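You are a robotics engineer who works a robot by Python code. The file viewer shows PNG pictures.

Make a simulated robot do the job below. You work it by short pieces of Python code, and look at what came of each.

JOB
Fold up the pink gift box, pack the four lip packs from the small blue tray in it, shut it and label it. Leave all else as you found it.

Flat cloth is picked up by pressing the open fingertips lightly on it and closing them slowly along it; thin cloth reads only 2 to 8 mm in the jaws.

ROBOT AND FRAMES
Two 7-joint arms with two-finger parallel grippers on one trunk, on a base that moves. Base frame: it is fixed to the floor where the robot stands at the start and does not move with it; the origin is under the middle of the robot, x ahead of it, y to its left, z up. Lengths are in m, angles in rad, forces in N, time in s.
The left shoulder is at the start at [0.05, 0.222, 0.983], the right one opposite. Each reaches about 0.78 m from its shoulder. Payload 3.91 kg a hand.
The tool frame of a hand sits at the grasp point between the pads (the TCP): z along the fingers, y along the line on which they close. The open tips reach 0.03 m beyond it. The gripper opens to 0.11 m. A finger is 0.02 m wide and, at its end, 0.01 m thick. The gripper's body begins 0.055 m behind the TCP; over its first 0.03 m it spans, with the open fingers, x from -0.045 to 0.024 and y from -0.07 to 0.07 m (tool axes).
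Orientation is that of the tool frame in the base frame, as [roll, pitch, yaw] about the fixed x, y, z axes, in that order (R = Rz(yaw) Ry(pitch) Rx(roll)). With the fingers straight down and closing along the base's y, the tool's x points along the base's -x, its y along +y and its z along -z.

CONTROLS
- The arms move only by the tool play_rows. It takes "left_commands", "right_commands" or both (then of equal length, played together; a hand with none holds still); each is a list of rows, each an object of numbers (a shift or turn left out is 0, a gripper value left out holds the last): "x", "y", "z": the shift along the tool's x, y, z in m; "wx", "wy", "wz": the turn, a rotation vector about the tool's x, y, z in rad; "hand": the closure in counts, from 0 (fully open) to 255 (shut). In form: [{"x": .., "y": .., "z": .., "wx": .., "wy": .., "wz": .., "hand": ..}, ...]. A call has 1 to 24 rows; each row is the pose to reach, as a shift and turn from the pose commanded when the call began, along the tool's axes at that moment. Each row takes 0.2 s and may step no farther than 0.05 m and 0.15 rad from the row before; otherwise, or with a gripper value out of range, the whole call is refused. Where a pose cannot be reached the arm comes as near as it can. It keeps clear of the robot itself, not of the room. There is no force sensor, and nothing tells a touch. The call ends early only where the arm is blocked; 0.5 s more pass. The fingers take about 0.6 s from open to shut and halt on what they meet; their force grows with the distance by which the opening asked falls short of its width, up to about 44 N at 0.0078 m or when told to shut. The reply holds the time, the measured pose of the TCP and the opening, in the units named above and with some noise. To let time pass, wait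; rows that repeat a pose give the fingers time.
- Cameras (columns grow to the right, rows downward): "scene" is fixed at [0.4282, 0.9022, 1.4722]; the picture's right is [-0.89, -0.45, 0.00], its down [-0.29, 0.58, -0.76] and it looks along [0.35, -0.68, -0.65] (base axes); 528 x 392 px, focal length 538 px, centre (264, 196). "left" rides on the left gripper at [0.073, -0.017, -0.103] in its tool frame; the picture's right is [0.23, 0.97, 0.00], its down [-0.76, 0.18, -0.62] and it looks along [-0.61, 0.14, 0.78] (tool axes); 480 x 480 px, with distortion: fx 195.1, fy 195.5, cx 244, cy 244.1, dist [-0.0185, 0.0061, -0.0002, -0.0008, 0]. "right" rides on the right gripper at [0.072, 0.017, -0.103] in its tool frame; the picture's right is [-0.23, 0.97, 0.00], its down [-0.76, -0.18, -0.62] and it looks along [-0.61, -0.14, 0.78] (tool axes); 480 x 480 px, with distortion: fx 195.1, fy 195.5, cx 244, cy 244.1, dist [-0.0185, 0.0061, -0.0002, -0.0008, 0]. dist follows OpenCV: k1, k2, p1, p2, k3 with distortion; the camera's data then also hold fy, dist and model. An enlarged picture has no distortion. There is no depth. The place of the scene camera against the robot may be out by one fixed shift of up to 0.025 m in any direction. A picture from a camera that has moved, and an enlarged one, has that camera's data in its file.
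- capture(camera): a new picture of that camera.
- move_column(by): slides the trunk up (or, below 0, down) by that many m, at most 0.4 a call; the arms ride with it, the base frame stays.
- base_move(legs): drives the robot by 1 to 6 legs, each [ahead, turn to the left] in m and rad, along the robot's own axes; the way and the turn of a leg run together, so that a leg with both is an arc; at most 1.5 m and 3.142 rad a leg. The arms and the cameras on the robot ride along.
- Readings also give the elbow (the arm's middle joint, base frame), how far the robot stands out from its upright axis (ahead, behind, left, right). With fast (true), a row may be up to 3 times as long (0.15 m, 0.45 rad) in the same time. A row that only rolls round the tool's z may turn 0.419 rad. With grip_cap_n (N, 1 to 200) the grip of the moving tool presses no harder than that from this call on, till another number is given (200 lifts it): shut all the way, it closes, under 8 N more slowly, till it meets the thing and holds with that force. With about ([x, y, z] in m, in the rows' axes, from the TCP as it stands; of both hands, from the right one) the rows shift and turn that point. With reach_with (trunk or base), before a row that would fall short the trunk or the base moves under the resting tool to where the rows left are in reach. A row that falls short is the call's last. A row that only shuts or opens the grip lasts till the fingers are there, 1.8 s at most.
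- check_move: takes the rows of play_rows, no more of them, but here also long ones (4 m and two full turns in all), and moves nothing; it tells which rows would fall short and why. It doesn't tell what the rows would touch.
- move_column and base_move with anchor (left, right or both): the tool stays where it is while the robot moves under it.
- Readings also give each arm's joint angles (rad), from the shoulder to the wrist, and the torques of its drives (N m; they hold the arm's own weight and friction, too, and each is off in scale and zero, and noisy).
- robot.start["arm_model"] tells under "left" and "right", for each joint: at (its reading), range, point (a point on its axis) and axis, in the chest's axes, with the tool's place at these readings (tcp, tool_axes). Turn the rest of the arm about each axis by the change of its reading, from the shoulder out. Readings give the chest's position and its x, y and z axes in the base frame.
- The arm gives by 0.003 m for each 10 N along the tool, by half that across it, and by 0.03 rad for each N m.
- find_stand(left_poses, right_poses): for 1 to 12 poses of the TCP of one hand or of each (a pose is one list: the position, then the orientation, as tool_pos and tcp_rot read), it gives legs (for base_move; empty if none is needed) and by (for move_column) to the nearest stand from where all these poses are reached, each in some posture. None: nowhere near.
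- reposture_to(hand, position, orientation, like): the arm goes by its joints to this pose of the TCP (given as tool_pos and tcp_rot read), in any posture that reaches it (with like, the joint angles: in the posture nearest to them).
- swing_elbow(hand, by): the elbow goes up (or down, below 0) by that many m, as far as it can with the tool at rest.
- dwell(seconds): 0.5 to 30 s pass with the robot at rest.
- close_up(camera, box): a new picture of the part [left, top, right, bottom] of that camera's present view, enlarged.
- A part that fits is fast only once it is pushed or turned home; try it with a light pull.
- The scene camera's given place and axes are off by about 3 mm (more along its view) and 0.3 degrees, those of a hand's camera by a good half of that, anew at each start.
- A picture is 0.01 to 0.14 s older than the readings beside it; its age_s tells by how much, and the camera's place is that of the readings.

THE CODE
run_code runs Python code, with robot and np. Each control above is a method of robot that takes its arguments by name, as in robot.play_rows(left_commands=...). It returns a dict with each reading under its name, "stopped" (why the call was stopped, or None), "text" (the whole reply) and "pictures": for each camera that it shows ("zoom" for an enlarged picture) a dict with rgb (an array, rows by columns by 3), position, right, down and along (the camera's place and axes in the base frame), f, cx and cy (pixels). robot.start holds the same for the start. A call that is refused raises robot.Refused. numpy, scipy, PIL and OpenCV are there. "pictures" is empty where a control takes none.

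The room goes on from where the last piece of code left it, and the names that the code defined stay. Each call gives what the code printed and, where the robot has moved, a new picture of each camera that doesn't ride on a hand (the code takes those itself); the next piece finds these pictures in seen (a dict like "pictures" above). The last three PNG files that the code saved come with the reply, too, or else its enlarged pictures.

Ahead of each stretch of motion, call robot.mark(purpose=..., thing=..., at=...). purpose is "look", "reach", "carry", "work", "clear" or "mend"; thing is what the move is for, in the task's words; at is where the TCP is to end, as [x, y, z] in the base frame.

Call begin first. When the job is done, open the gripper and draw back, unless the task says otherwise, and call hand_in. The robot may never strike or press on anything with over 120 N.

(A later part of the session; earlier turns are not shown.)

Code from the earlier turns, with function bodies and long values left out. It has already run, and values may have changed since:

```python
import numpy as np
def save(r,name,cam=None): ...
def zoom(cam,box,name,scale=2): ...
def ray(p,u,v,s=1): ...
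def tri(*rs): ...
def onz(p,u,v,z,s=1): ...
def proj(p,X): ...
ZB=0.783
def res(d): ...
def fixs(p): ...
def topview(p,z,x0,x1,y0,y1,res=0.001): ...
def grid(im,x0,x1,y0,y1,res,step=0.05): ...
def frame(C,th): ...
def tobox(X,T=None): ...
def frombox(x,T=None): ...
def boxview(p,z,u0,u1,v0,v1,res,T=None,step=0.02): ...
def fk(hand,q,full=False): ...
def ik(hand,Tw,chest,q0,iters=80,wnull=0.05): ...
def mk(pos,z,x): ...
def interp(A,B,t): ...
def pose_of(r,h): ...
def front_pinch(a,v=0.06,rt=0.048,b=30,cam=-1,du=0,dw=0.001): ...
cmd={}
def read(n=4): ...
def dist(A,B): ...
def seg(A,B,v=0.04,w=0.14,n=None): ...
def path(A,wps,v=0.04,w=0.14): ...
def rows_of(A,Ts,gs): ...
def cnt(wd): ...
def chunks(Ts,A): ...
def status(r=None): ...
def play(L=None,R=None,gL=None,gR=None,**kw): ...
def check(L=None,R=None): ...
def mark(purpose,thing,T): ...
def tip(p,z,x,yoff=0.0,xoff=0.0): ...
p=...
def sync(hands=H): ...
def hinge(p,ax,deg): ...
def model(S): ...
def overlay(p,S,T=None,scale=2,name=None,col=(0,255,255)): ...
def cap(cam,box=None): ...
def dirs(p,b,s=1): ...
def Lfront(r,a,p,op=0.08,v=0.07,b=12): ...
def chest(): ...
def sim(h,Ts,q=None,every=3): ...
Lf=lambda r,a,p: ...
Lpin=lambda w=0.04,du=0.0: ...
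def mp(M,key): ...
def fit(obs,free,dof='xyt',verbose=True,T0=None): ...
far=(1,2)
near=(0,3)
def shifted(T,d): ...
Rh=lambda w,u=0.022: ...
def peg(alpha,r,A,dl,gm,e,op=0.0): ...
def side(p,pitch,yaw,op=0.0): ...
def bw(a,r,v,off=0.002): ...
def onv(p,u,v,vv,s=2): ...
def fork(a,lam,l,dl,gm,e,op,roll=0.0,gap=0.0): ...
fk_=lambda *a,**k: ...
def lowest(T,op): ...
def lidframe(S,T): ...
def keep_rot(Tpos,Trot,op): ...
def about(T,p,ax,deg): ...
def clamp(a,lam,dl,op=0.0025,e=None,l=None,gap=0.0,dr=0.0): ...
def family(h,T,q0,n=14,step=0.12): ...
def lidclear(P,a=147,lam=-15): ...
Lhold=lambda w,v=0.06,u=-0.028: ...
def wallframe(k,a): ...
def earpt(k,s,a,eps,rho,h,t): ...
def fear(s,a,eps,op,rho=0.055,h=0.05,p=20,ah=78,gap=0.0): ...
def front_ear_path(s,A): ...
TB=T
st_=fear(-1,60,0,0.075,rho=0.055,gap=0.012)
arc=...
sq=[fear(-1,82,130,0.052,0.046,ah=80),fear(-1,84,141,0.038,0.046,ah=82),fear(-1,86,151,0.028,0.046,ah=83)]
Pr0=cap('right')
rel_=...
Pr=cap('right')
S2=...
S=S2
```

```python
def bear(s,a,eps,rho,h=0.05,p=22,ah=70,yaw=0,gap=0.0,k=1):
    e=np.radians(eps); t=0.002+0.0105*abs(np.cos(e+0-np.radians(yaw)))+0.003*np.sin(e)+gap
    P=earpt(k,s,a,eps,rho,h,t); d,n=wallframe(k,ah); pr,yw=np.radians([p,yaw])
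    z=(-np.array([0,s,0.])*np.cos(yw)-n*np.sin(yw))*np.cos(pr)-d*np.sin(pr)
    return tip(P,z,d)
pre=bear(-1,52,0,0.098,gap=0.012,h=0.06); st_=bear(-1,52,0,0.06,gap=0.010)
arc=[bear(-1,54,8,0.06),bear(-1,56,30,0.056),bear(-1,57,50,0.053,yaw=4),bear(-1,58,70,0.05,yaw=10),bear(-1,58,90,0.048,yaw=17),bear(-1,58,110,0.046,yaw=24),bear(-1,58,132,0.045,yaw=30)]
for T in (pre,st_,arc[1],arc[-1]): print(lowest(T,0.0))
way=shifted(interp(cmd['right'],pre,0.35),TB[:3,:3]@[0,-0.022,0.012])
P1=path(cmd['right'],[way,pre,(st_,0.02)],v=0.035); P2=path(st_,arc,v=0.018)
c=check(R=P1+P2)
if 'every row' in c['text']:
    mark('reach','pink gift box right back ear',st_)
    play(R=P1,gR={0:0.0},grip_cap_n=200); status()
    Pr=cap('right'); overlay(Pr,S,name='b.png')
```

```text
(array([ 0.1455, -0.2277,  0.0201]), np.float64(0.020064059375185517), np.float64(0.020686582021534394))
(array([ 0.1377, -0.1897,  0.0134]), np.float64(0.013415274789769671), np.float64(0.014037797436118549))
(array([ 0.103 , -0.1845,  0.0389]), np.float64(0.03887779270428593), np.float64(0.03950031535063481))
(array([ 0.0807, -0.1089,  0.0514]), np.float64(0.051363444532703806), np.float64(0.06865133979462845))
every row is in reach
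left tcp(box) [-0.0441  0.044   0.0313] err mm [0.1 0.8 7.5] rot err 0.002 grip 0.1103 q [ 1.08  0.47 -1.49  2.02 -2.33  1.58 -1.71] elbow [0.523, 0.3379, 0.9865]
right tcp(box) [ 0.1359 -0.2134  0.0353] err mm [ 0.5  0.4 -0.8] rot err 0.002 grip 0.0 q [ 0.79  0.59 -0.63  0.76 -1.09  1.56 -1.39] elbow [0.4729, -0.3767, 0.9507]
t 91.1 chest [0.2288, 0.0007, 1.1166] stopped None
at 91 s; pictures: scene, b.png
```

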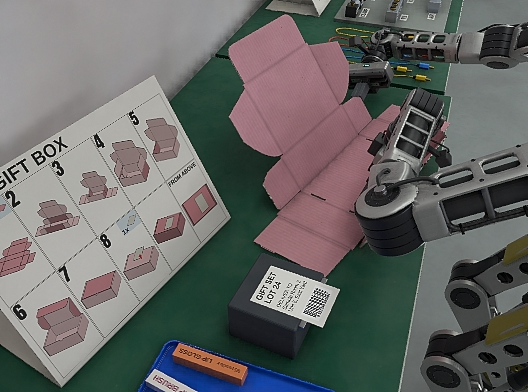

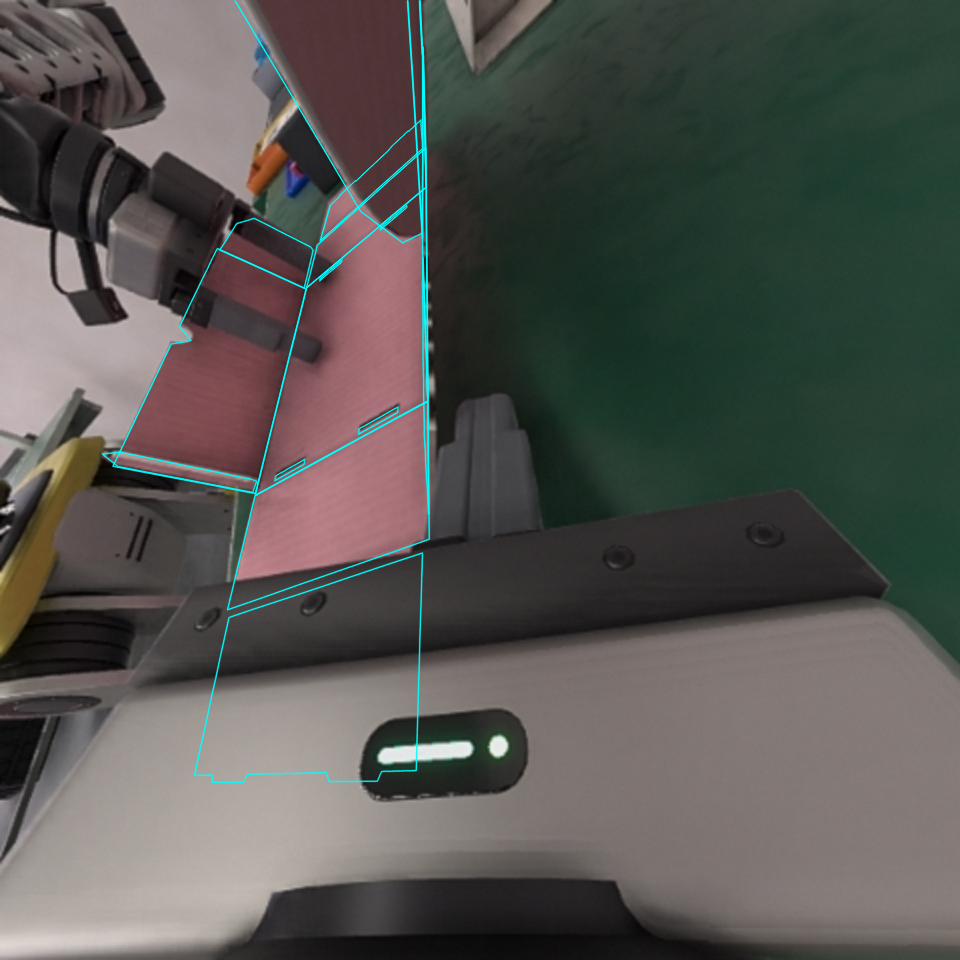

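```python
mark('work','pink gift box right back ear',arc[-1])
play(R=P2); status(); Pr0=cap('right')
ret=[bear(-1,56,100,0.047,yaw=30),bear(-1,55,70,0.05,yaw=34,p=26),bear(-1,54,45,0.06,yaw=40,p=32,h=0.06)]
mark('clear','pink gift box right back ear',ret[-1])
play(R=path(cmd['right'],ret,v=0.025)); status()
Pr=cap('right'); Ps=cap('scene',[270,20,470,200]); S.update(back=53,eBR=66)
overlay(Pr0,dict(S,back=58,eBR=132),name='a.png'); overlay(Pr,S,name='b.png'); overlay(Ps,S,name='c.png')
```

```text
left tcp(box) [-0.044   0.044   0.0313] err mm [0.2 0.8 7.5] rot err 0.002 grip 0.1103 q [ 1.08  0.47 -1.49  2.02 -2.33  1.58 -1.71] elbow [0.523, 0.3379, 0.9865]
right tcp(box) [ 0.0695 -0.1258  0.0775] err mm [ 1.2 -1.  -0.2] rot err 0.003 grip 0.0 q [ 0.49  0.9  -0.73  1.87 -1.64  0.7  -0.26] elbow [0.3877, -0.4441, 0.9507]
t 94.0 chest [0.2288, 0.0006, 1.1166] stopped None
left tcp(box) [-0.044   0.044   0.0313] err mm [0.2 0.8 7.5] rot err 0.002 grip 0.1103 q [ 1.08  0.47 -1.49  2.02 -2.33  1.58 -1.71] elbow [0.523, 0.3379, 0.9865]
right tcp(box) [ 0.0818 -0.1987  0.0886] err mm [-0.6 -0.4  0.6] rot err 0.003 grip 0.0 q [ 0.56  1.06 -0.71  1.89 -1.68  0.87 -0.08] elbow [0.3785, -0.4737, 0.9931]
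t 95.8 chest [0.2288, 0.0007, 1.1166] stopped None
at 96 s; pictures: scene, a.png, b.png, c.png
```

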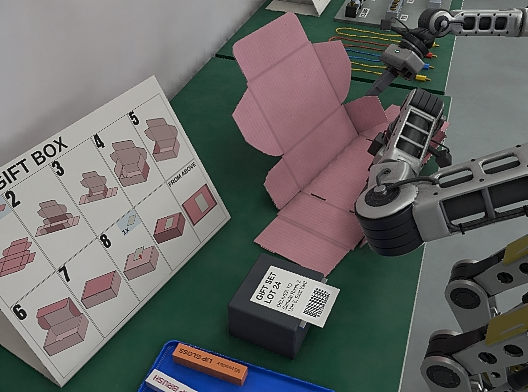

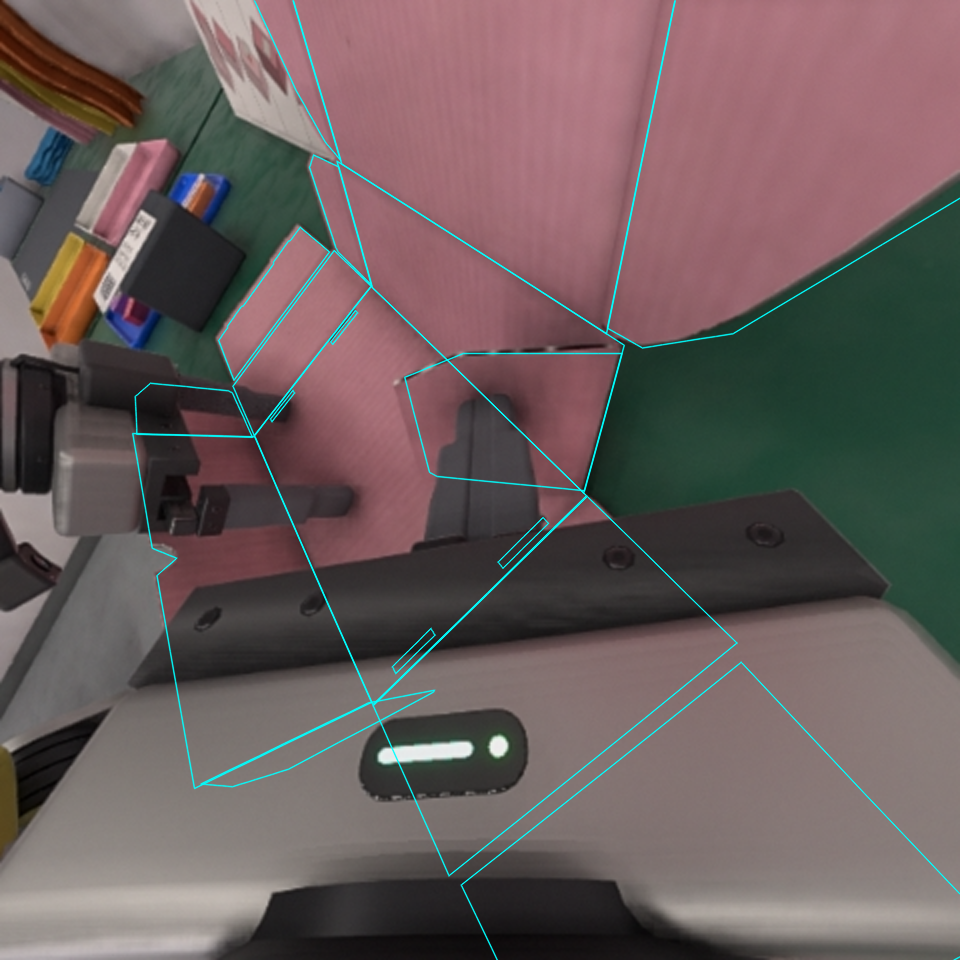

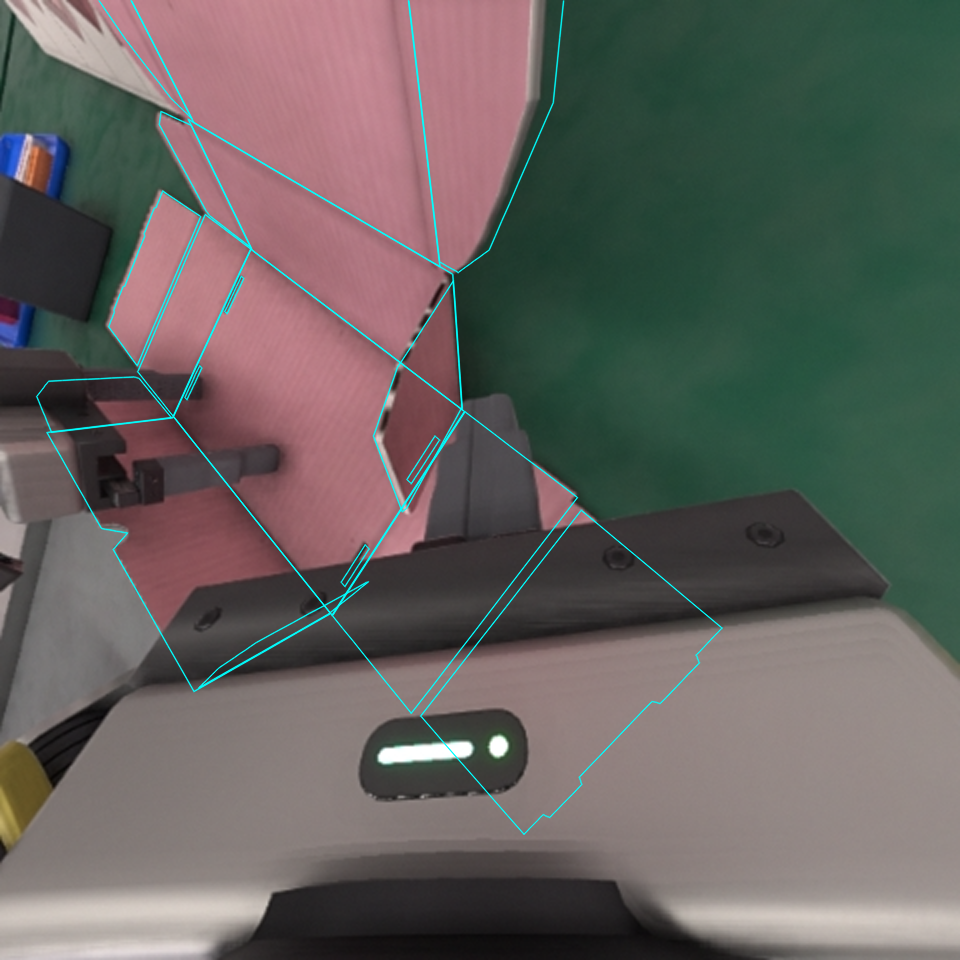

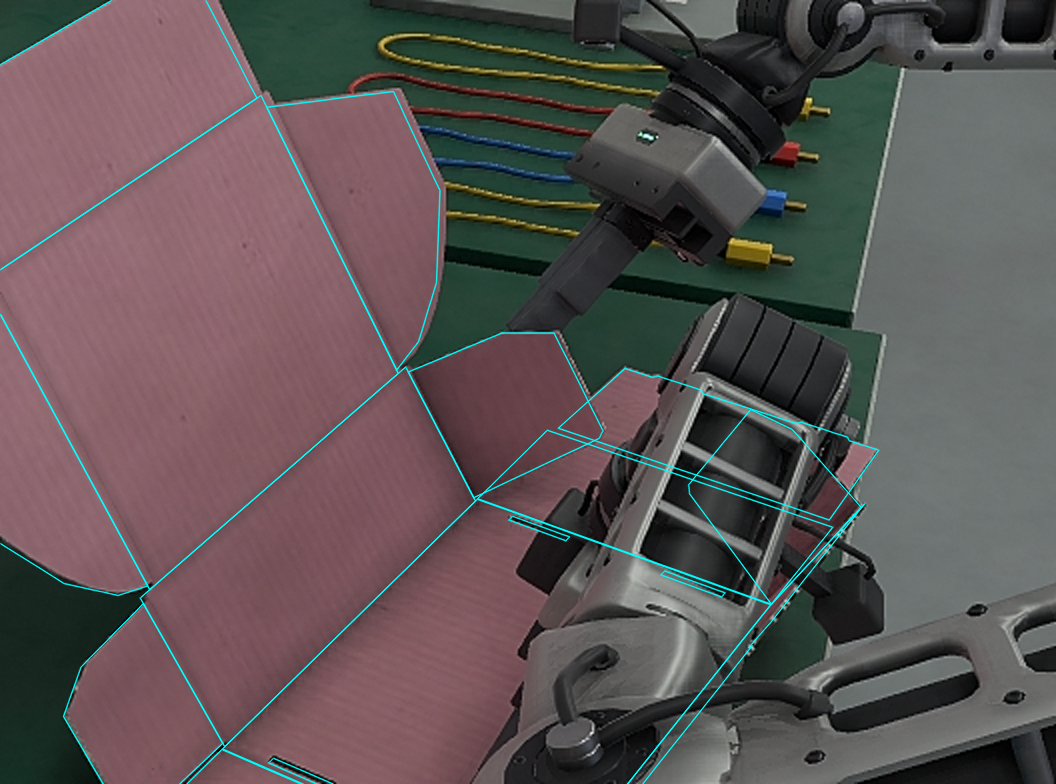

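```python
S['back']=54.5
TBo=TB.copy(); TBn=frame([0.591,-0.075,ZB],np.radians(15))
def earclamp(a,eps,up=0.0,rho=0.054,h=-0.008,lean=21,s=-1,k=1):
    d,n=wallframe(k,a); e=np.radians(eps); V=np.array([0,s,0.]); ed=V*np.cos(e)+n*np.sin(e); ln=np.radians(lean)
    z=-(d*np.cos(ln)+ed*np.sin(ln)); P=earpt(k,s,a,eps,rho,h,0.001)-up*z
    return tip(P,z,ed)
relL=np.linalg.inv(TBo)@shifted(cmd['left'],[0,0,0.0035])
TB=TBn
Rpre=shifted(earclamp(54,66,up=0.10),[-0.03,0,0.02]); print(tobox(Rpre[:3,3]))
for a in (54,79): print(lowest(earclamp(a,68),0.002))
TB=TBo
Rup=shifted(cmd['right'],[-0.02,-0.01,0.05])
PR=path(cmd['right'],[Rup,Rpre],v=0.03,w=0.145)
n=14; ts=(0.5-0.5*np.cos(np.linspace(0,np.pi,n+1)))[1:]
PL=[TBo@relL]*2+[interp(TBo,TBn,t)@relL for t in ts]
PL+=path(PL[-1],[shifted(PL[-1],[0,0,0.012]),shifted(PL[-1],[0,0.0,0.105])],v=0.03)
print(len(PL),len(PR)); c=check(PL,PR); q=sim('right',PR,every=5)
if 'every row' in c['text']:
    mark('carry','pink gift box (slide it to the table edge)',TBn@relL)
    play(PL,PR,gR={4:0.05}); TB=TBn; status()
    Pa=cap('left'); Pr=cap('right'); Ps=cap('scene',[238,0,528,290])
    overlay(Pa,S,name='a.png'); overlay(Pr,S,name='b.png'); overlay(Ps,S,name='c.png')
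```

```text
[ 0.0466 -0.1601  0.1655]
(array([ 0.0505, -0.1539,  0.0181]), np.float64(0.018126179415508648), np.float64(0.08507283903036544))
(array([ 0.0276, -0.1609, -0.001 ]), np.float64(-0.001023539303290355), np.float64(0.07614678390465623))
21 24
every row is in reach
right 0 [ 0.58  1.11 -0.68  1.95 -1.64  0.9  -0.04] [0. 0.] elbow [ 0.37 -0.48  1.01]
right 5 [ 0.64  1.08 -0.61  1.81 -1.29  1.15 -0.78] [0. 0.] elbow [ 0.38 -0.48  1.01]
right 10 [ 0.85  0.91 -0.7   1.54 -1.21  1.56 -1.47] [0. 0.] elbow [ 0.43 -0.45  1.  ]
right 15 [ 1.18  0.83 -1.05  1.38 -1.17  1.78 -2.1 ] [0. 0.] elbow [ 0.48 -0.43  1.04]
right 20 [ 1.45  0.76 -1.39  1.39 -1.22  1.83 -2.69] [0. 0.] elbow [ 0.51 -0.41  1.09]
right 23 [ 1.57  0.75 -1.53  1.49 -1.3   1.79 -2.99] [0.    0.008] elbow [ 0.51 -0.41  1.12]
left tcp(box) [-0.0443  0.0431  0.1317] err mm [-0.2  0.  -0.6] rot err 0.002 grip 0.1103 q [ 1.55  0.02 -1.64  1.99 -1.84  1.72 -0.85] elbow [0.5772, 0.2098, 1.1103]
right tcp(box) [ 0.0464 -0.1603  0.1651] err mm [-0.2 -0.2 -0.4] rot err 0.005 grip 0.0501 q [ 1.44  0.74 -1.35  1.49 -1.4   1.88 -2.98] elbow [0.5142, -0.4075, 1.0934]
t 101.6 chest [0.2309, 0.0006, 1.1199] stopped None
at 102 s; pictures: scene, a.png, b.png, c.png
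```

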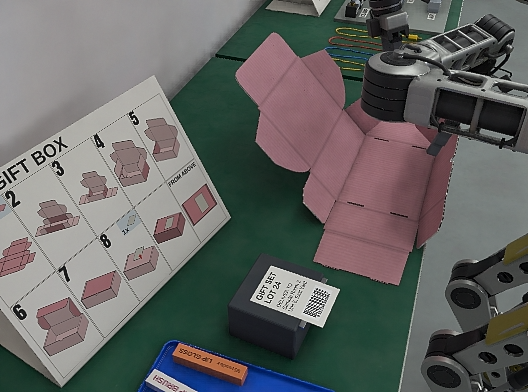

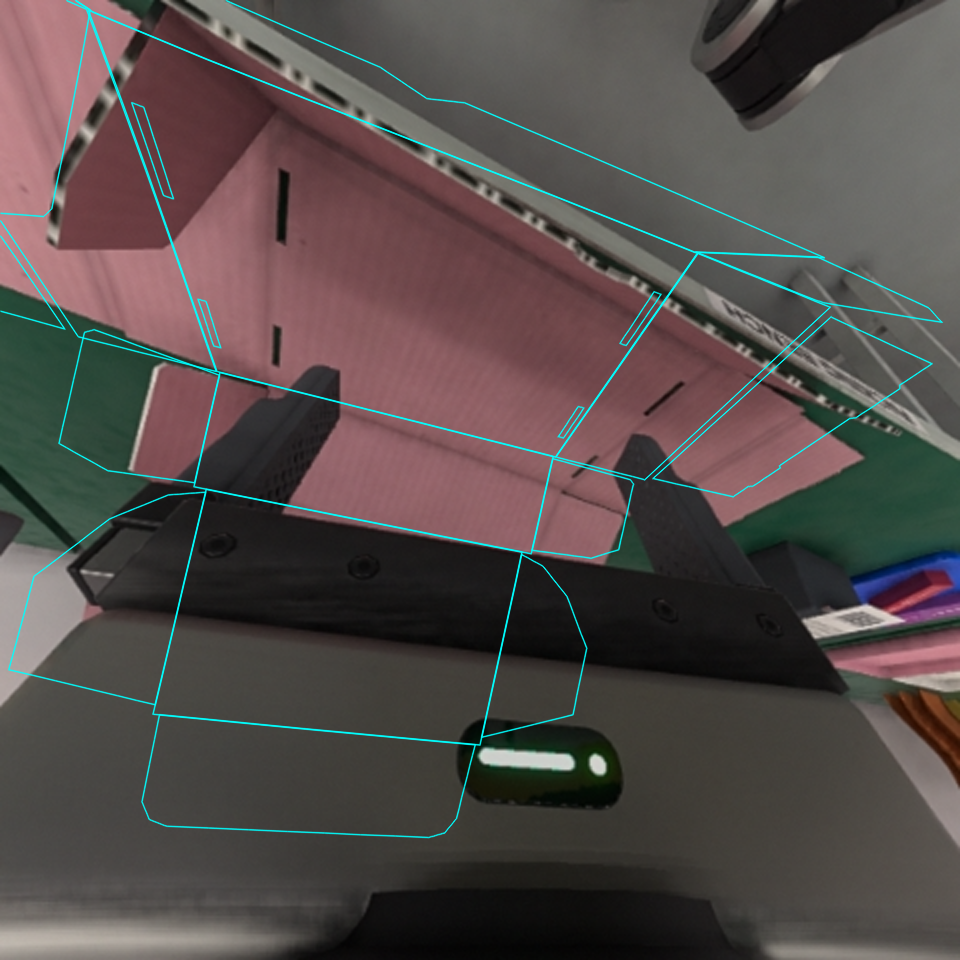

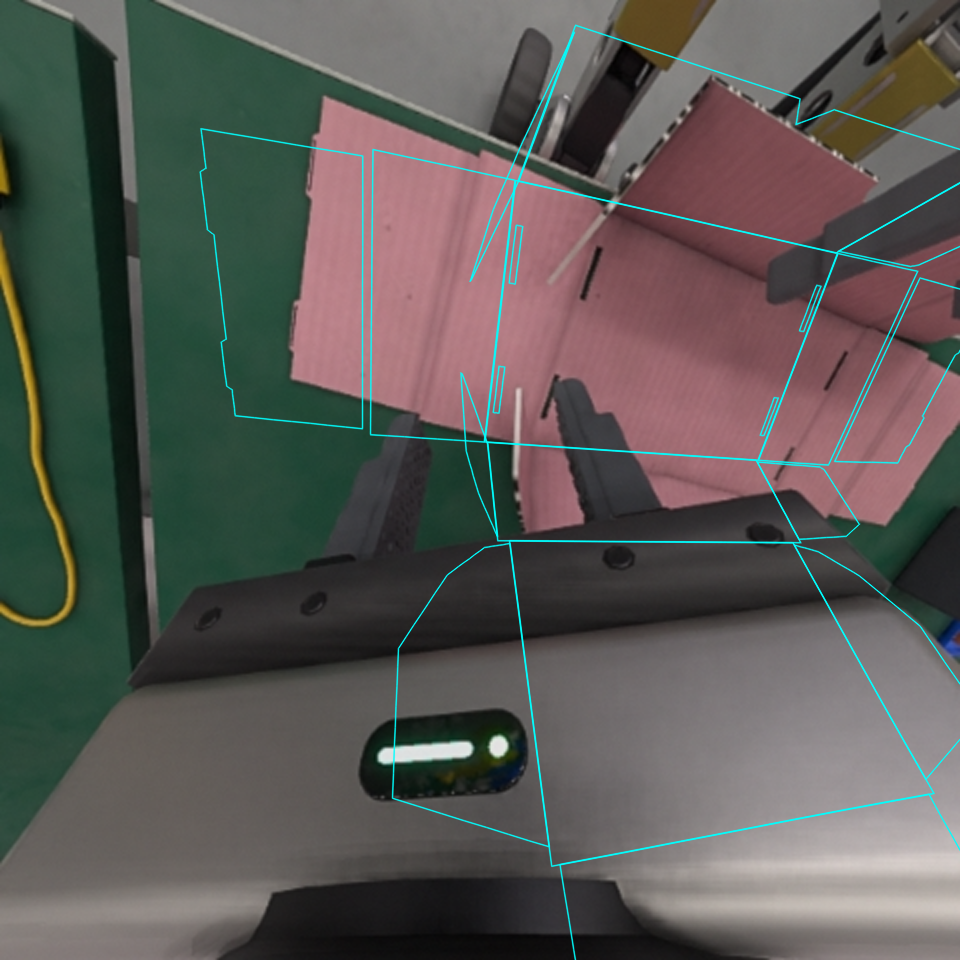

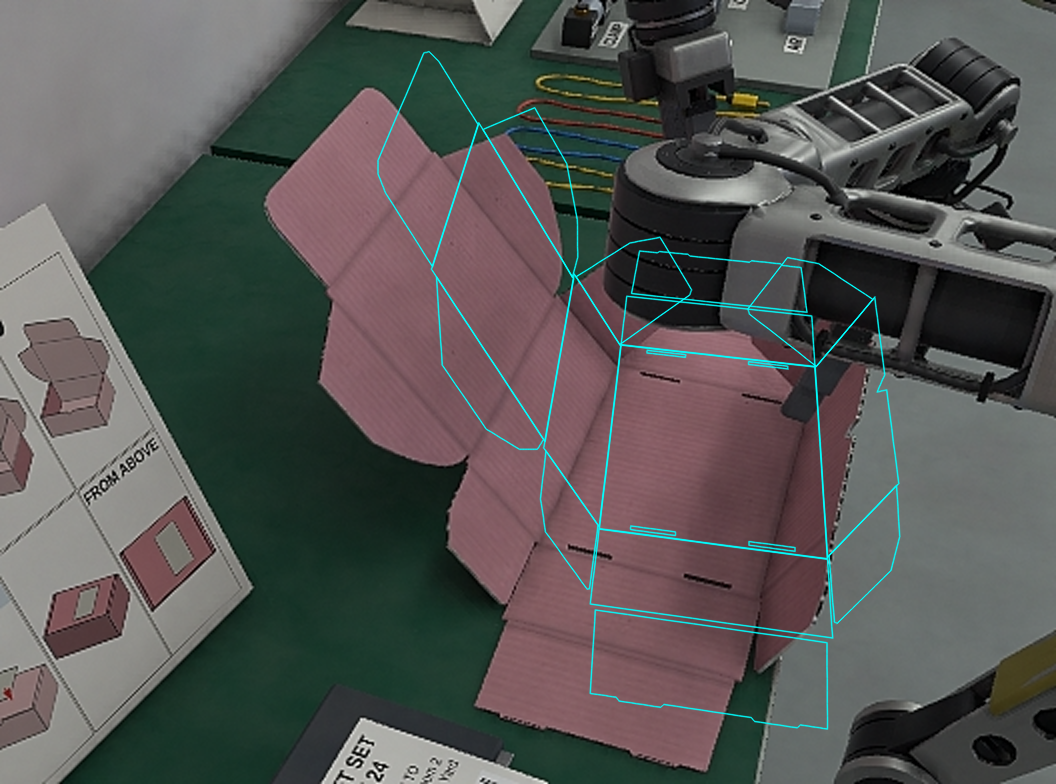

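```python
obs=[(Ps,('slotL-1',far),731,587),(Ps,('slotL-1',near),684,577),(Ps,('slotL1',far),568,547),(Ps,('slotR1',far),641,374),(Ps,('slotR1',near),680,381),(Ps,('iL',1),706,771),(Ps,('iL',10),476,706),
(Ps,('dL',4),319,380),(Ps,('lid',2),328,288),(Ps,('lid',1),437,154),(Ps,('dR',4),507,135),(Ps,('eBL',3),448,545),(Ps,('lid',3),467,456),(Ps,('eFL',2),757,671),
(Pr,('slotR-1',far),600,248),(Pr,('slotR-1',near),584,299),(Pr,('slotL-1',far),845,353),(Pr,('slotL-1',near),828,390),(Pr,('iR',1),324,96),(Pr,('iR',10),291,379),(Pr,('front',1),712,76),(Pr,('front',2),878,180),(Pr,('eFR',2),550,283),(Pr,('eBR',2),519,389),(Pr,('eBR',3),516,476),
(Pa,('slotR-1',far),284,170),(Pa,('slotR-1',near),281,243),(Pa,('slotL-1',far),683,383),(Pa,('slotL-1',near),646,414),(Pa,('eFR',3),53,244),(Pa,('eFR',2),170,246),(Pa,('eBR',3),132,470),(Pa,('eBR',2),160,364)]
T,S2=fit(obs,['back','lid','dR','front','eFR','eBR'],'xyt'); TB=T; S=S2
overlay(Pa,S,name='a.png'); overlay(Pr,S,name='b.png'); overlay(Ps,S,name='c.png')
```

```text
{'x': np.float64(23.8), 'y': np.float64(44.8), 't': np.float64(-9.7)} {'back': np.float64(45.2), 'lid': np.float64(0.8), 'dR': np.float64(16.6), 'front': np.float64(64.2), 'eFR': np.float64(65.5), 'eBR': np.float64(61.8)} res mm [0.9 0.7 0.5 0.5 0.8 0.9 1.2 1.5 2.2 2.5 1.1 0.3 2.  5.2 0.9 2.  0.8 3.7 0.4 0.8 1.3 0.6 0.7 0.2 0.4 0.8 1.3 1.  1.2 0.7 2.1 0.1 1.9]
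centre [ 0.6024 -0.0255  0.783 ] yaw 5.289696844582735
at 102 s; pictures: a.png, b.png, c.png
```

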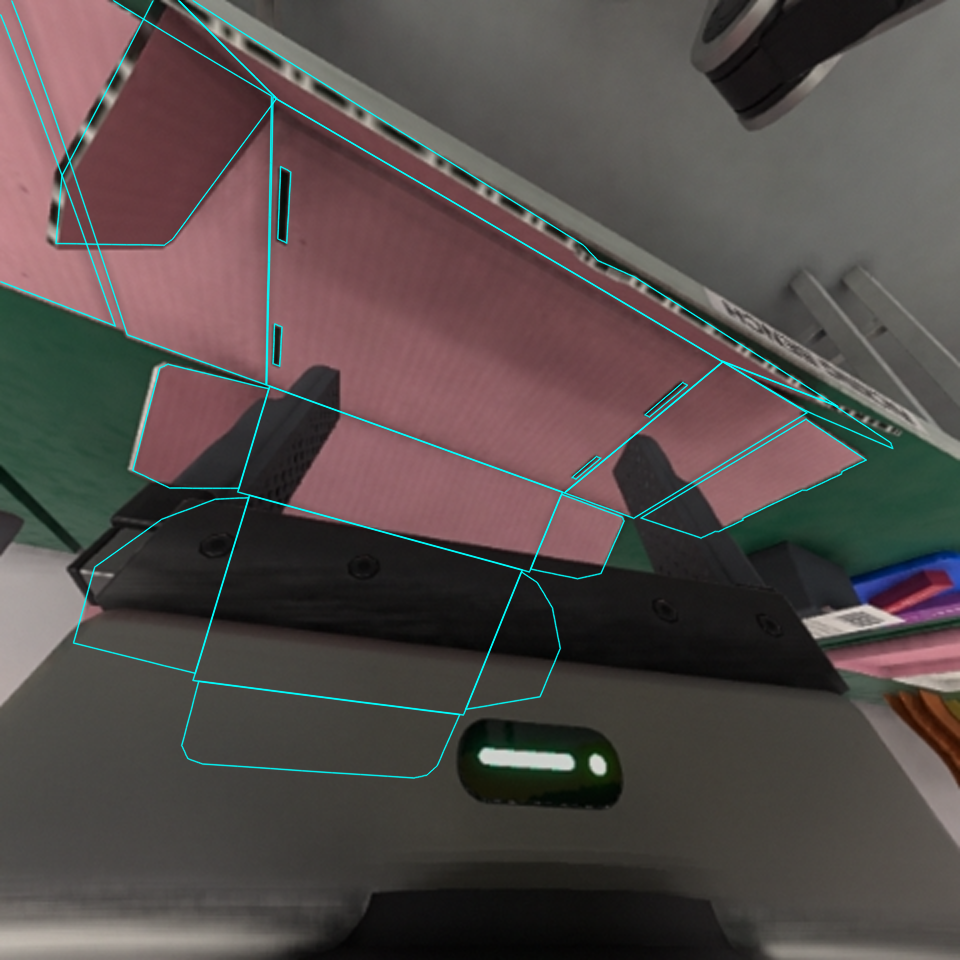

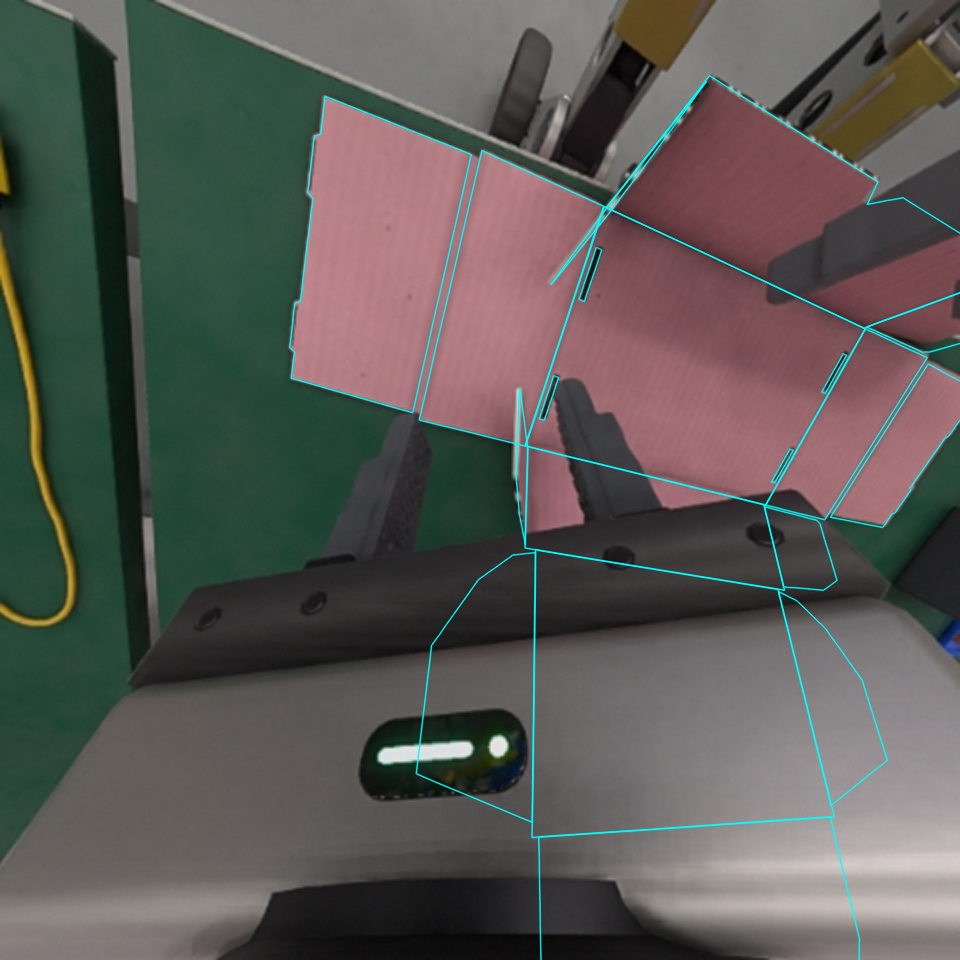

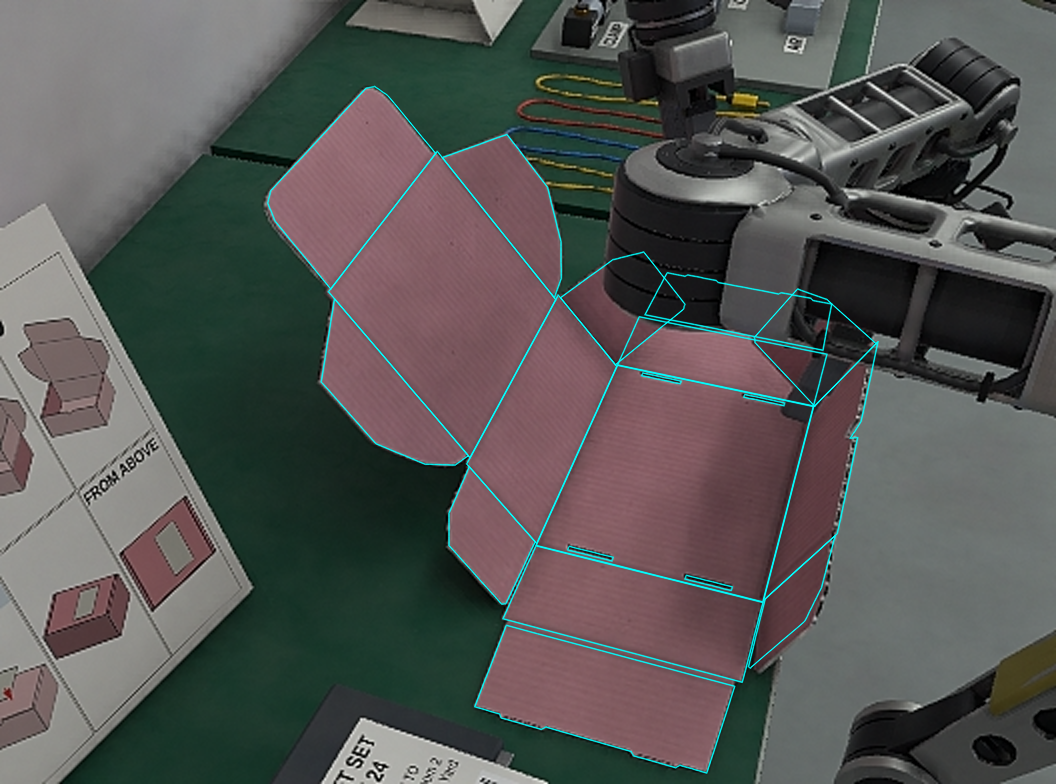

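```python
import inspect
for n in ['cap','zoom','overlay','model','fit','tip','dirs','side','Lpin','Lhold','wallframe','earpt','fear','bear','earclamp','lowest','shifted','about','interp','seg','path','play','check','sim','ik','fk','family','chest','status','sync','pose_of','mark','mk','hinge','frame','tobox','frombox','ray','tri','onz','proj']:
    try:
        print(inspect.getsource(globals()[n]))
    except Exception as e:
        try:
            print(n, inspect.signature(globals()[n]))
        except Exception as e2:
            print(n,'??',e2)
p=cap('scene'); overlay(p,S,name='ov0')
```

```text
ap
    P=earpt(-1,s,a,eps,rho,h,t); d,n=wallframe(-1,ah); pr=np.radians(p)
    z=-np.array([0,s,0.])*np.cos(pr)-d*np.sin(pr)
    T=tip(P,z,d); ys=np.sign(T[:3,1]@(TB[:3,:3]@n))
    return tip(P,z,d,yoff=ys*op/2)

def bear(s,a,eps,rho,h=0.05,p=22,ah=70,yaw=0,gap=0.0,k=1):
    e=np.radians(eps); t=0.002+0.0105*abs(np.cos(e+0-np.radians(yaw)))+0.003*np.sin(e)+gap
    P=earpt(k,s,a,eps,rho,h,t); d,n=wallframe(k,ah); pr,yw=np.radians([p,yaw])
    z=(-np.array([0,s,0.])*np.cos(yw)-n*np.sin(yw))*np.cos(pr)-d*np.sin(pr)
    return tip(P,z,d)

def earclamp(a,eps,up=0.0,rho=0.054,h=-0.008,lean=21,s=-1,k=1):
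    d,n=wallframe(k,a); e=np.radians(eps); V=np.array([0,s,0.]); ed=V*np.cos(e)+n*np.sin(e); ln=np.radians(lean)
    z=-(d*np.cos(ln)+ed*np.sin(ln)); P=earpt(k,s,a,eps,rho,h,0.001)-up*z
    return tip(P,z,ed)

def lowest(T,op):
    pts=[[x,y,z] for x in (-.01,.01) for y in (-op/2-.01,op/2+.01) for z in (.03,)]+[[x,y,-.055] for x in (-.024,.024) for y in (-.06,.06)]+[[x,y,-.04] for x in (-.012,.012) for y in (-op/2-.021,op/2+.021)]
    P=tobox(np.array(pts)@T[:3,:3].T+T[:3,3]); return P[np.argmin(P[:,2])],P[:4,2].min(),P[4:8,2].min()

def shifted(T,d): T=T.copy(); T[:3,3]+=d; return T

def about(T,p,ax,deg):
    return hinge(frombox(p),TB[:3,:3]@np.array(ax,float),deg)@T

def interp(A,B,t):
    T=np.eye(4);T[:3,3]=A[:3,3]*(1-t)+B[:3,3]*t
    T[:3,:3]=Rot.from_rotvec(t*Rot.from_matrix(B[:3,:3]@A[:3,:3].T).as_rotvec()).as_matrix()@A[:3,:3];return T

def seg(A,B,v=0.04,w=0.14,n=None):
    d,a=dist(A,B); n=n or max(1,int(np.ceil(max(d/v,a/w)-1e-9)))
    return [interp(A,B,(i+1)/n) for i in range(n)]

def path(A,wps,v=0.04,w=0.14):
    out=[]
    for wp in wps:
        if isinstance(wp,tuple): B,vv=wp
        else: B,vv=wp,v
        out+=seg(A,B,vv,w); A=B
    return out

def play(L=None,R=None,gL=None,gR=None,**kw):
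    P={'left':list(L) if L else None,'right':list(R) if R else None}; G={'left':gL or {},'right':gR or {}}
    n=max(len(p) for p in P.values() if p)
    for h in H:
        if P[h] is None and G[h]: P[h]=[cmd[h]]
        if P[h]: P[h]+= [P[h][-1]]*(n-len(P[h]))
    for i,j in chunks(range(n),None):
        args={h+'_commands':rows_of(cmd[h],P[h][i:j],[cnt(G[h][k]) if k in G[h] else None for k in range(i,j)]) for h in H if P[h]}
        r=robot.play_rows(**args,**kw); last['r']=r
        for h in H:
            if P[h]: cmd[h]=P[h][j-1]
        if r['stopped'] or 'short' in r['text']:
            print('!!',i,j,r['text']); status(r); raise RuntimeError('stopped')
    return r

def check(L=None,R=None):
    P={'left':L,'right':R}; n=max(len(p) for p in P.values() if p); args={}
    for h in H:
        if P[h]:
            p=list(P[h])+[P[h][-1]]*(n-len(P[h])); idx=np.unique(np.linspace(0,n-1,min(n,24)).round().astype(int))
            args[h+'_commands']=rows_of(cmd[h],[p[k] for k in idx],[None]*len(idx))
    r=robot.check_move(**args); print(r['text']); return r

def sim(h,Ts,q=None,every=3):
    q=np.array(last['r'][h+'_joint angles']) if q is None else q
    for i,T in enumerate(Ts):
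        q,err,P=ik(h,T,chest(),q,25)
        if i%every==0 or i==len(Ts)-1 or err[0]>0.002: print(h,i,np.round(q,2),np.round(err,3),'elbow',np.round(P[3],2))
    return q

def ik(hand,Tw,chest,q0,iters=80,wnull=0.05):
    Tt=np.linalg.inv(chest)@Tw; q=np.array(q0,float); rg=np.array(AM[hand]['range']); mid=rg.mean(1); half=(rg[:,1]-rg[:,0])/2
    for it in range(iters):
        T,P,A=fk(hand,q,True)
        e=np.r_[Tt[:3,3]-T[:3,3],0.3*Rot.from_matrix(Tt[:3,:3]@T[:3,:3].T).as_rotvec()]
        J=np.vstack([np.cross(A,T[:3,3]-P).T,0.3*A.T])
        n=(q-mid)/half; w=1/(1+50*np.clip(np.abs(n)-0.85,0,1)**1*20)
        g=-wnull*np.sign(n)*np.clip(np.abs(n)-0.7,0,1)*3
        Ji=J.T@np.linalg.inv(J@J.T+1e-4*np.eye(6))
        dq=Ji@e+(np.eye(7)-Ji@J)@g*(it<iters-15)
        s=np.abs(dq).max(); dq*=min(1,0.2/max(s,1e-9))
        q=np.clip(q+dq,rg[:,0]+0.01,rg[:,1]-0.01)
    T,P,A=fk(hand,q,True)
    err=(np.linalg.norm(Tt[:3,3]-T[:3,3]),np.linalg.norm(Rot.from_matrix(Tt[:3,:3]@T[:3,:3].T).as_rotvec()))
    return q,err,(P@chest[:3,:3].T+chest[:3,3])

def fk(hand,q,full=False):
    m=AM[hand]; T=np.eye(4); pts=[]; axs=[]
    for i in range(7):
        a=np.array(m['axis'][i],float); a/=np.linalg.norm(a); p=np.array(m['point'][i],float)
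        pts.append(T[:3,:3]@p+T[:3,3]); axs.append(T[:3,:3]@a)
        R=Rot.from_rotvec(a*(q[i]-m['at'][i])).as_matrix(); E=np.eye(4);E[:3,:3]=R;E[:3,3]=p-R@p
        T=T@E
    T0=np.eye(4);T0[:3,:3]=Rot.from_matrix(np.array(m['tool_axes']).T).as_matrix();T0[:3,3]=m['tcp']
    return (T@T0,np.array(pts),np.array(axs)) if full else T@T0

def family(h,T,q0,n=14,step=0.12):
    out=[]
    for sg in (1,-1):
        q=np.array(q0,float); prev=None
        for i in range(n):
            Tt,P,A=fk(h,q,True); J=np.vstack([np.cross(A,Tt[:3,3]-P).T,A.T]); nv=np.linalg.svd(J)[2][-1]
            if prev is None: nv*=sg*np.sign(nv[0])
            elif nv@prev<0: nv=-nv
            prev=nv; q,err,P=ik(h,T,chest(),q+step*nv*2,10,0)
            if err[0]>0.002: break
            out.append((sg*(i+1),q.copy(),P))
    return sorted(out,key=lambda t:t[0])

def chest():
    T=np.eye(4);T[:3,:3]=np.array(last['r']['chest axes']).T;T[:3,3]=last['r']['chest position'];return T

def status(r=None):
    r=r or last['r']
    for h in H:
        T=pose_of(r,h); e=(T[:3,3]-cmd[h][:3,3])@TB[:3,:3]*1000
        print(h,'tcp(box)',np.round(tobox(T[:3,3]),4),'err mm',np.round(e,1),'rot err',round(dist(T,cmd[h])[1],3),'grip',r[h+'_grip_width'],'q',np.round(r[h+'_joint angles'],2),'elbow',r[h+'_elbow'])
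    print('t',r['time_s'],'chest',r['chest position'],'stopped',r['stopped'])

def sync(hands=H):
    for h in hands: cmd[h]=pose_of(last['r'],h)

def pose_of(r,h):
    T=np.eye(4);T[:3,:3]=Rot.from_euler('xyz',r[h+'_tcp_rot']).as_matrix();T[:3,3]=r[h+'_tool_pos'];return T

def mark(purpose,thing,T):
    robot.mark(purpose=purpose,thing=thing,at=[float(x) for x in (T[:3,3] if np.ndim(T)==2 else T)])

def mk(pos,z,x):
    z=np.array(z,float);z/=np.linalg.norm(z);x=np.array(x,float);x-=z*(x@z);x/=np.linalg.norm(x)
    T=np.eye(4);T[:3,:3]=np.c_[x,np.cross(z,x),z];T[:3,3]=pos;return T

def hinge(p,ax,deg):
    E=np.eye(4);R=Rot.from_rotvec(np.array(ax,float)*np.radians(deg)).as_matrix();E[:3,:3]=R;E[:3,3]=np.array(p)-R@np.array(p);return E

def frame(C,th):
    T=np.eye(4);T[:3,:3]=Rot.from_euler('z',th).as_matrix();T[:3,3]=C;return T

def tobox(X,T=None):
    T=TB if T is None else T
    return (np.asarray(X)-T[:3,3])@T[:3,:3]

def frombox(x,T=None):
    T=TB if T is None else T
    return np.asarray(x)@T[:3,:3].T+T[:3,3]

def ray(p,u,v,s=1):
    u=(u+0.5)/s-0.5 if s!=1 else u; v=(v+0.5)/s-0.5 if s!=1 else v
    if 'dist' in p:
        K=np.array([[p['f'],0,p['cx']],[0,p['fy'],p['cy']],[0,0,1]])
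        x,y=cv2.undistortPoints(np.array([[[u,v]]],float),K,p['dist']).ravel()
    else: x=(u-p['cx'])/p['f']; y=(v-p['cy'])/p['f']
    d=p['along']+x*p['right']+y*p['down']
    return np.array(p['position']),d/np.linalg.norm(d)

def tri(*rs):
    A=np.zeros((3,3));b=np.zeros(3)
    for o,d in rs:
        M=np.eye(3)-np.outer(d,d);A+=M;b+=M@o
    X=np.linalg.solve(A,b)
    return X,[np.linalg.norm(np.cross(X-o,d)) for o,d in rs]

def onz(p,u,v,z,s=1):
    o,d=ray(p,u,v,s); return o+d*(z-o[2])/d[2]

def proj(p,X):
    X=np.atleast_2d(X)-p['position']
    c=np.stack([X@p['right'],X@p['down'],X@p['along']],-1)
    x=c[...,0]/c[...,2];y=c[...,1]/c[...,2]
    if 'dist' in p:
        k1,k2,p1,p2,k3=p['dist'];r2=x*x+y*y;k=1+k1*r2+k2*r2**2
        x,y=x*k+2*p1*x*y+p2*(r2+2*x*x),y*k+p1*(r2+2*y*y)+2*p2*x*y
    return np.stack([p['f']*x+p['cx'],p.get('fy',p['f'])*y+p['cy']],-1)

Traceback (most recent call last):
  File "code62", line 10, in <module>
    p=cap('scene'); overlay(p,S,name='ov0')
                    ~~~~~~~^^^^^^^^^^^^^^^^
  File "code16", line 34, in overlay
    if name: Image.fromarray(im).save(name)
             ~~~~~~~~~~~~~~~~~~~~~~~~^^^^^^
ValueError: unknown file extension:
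at 102 s; pictures: none, as the robot has not moved
```

```python
p=cap('scene'); overlay(p,S,name='ov0.png')
zoom('left',[0,0,480,480],'l0.png'); zoom('right',[0,0,480,480],'r0.png')
```

```text
at 102 s; pictures: ov0.png, l0.png, r0.png
```

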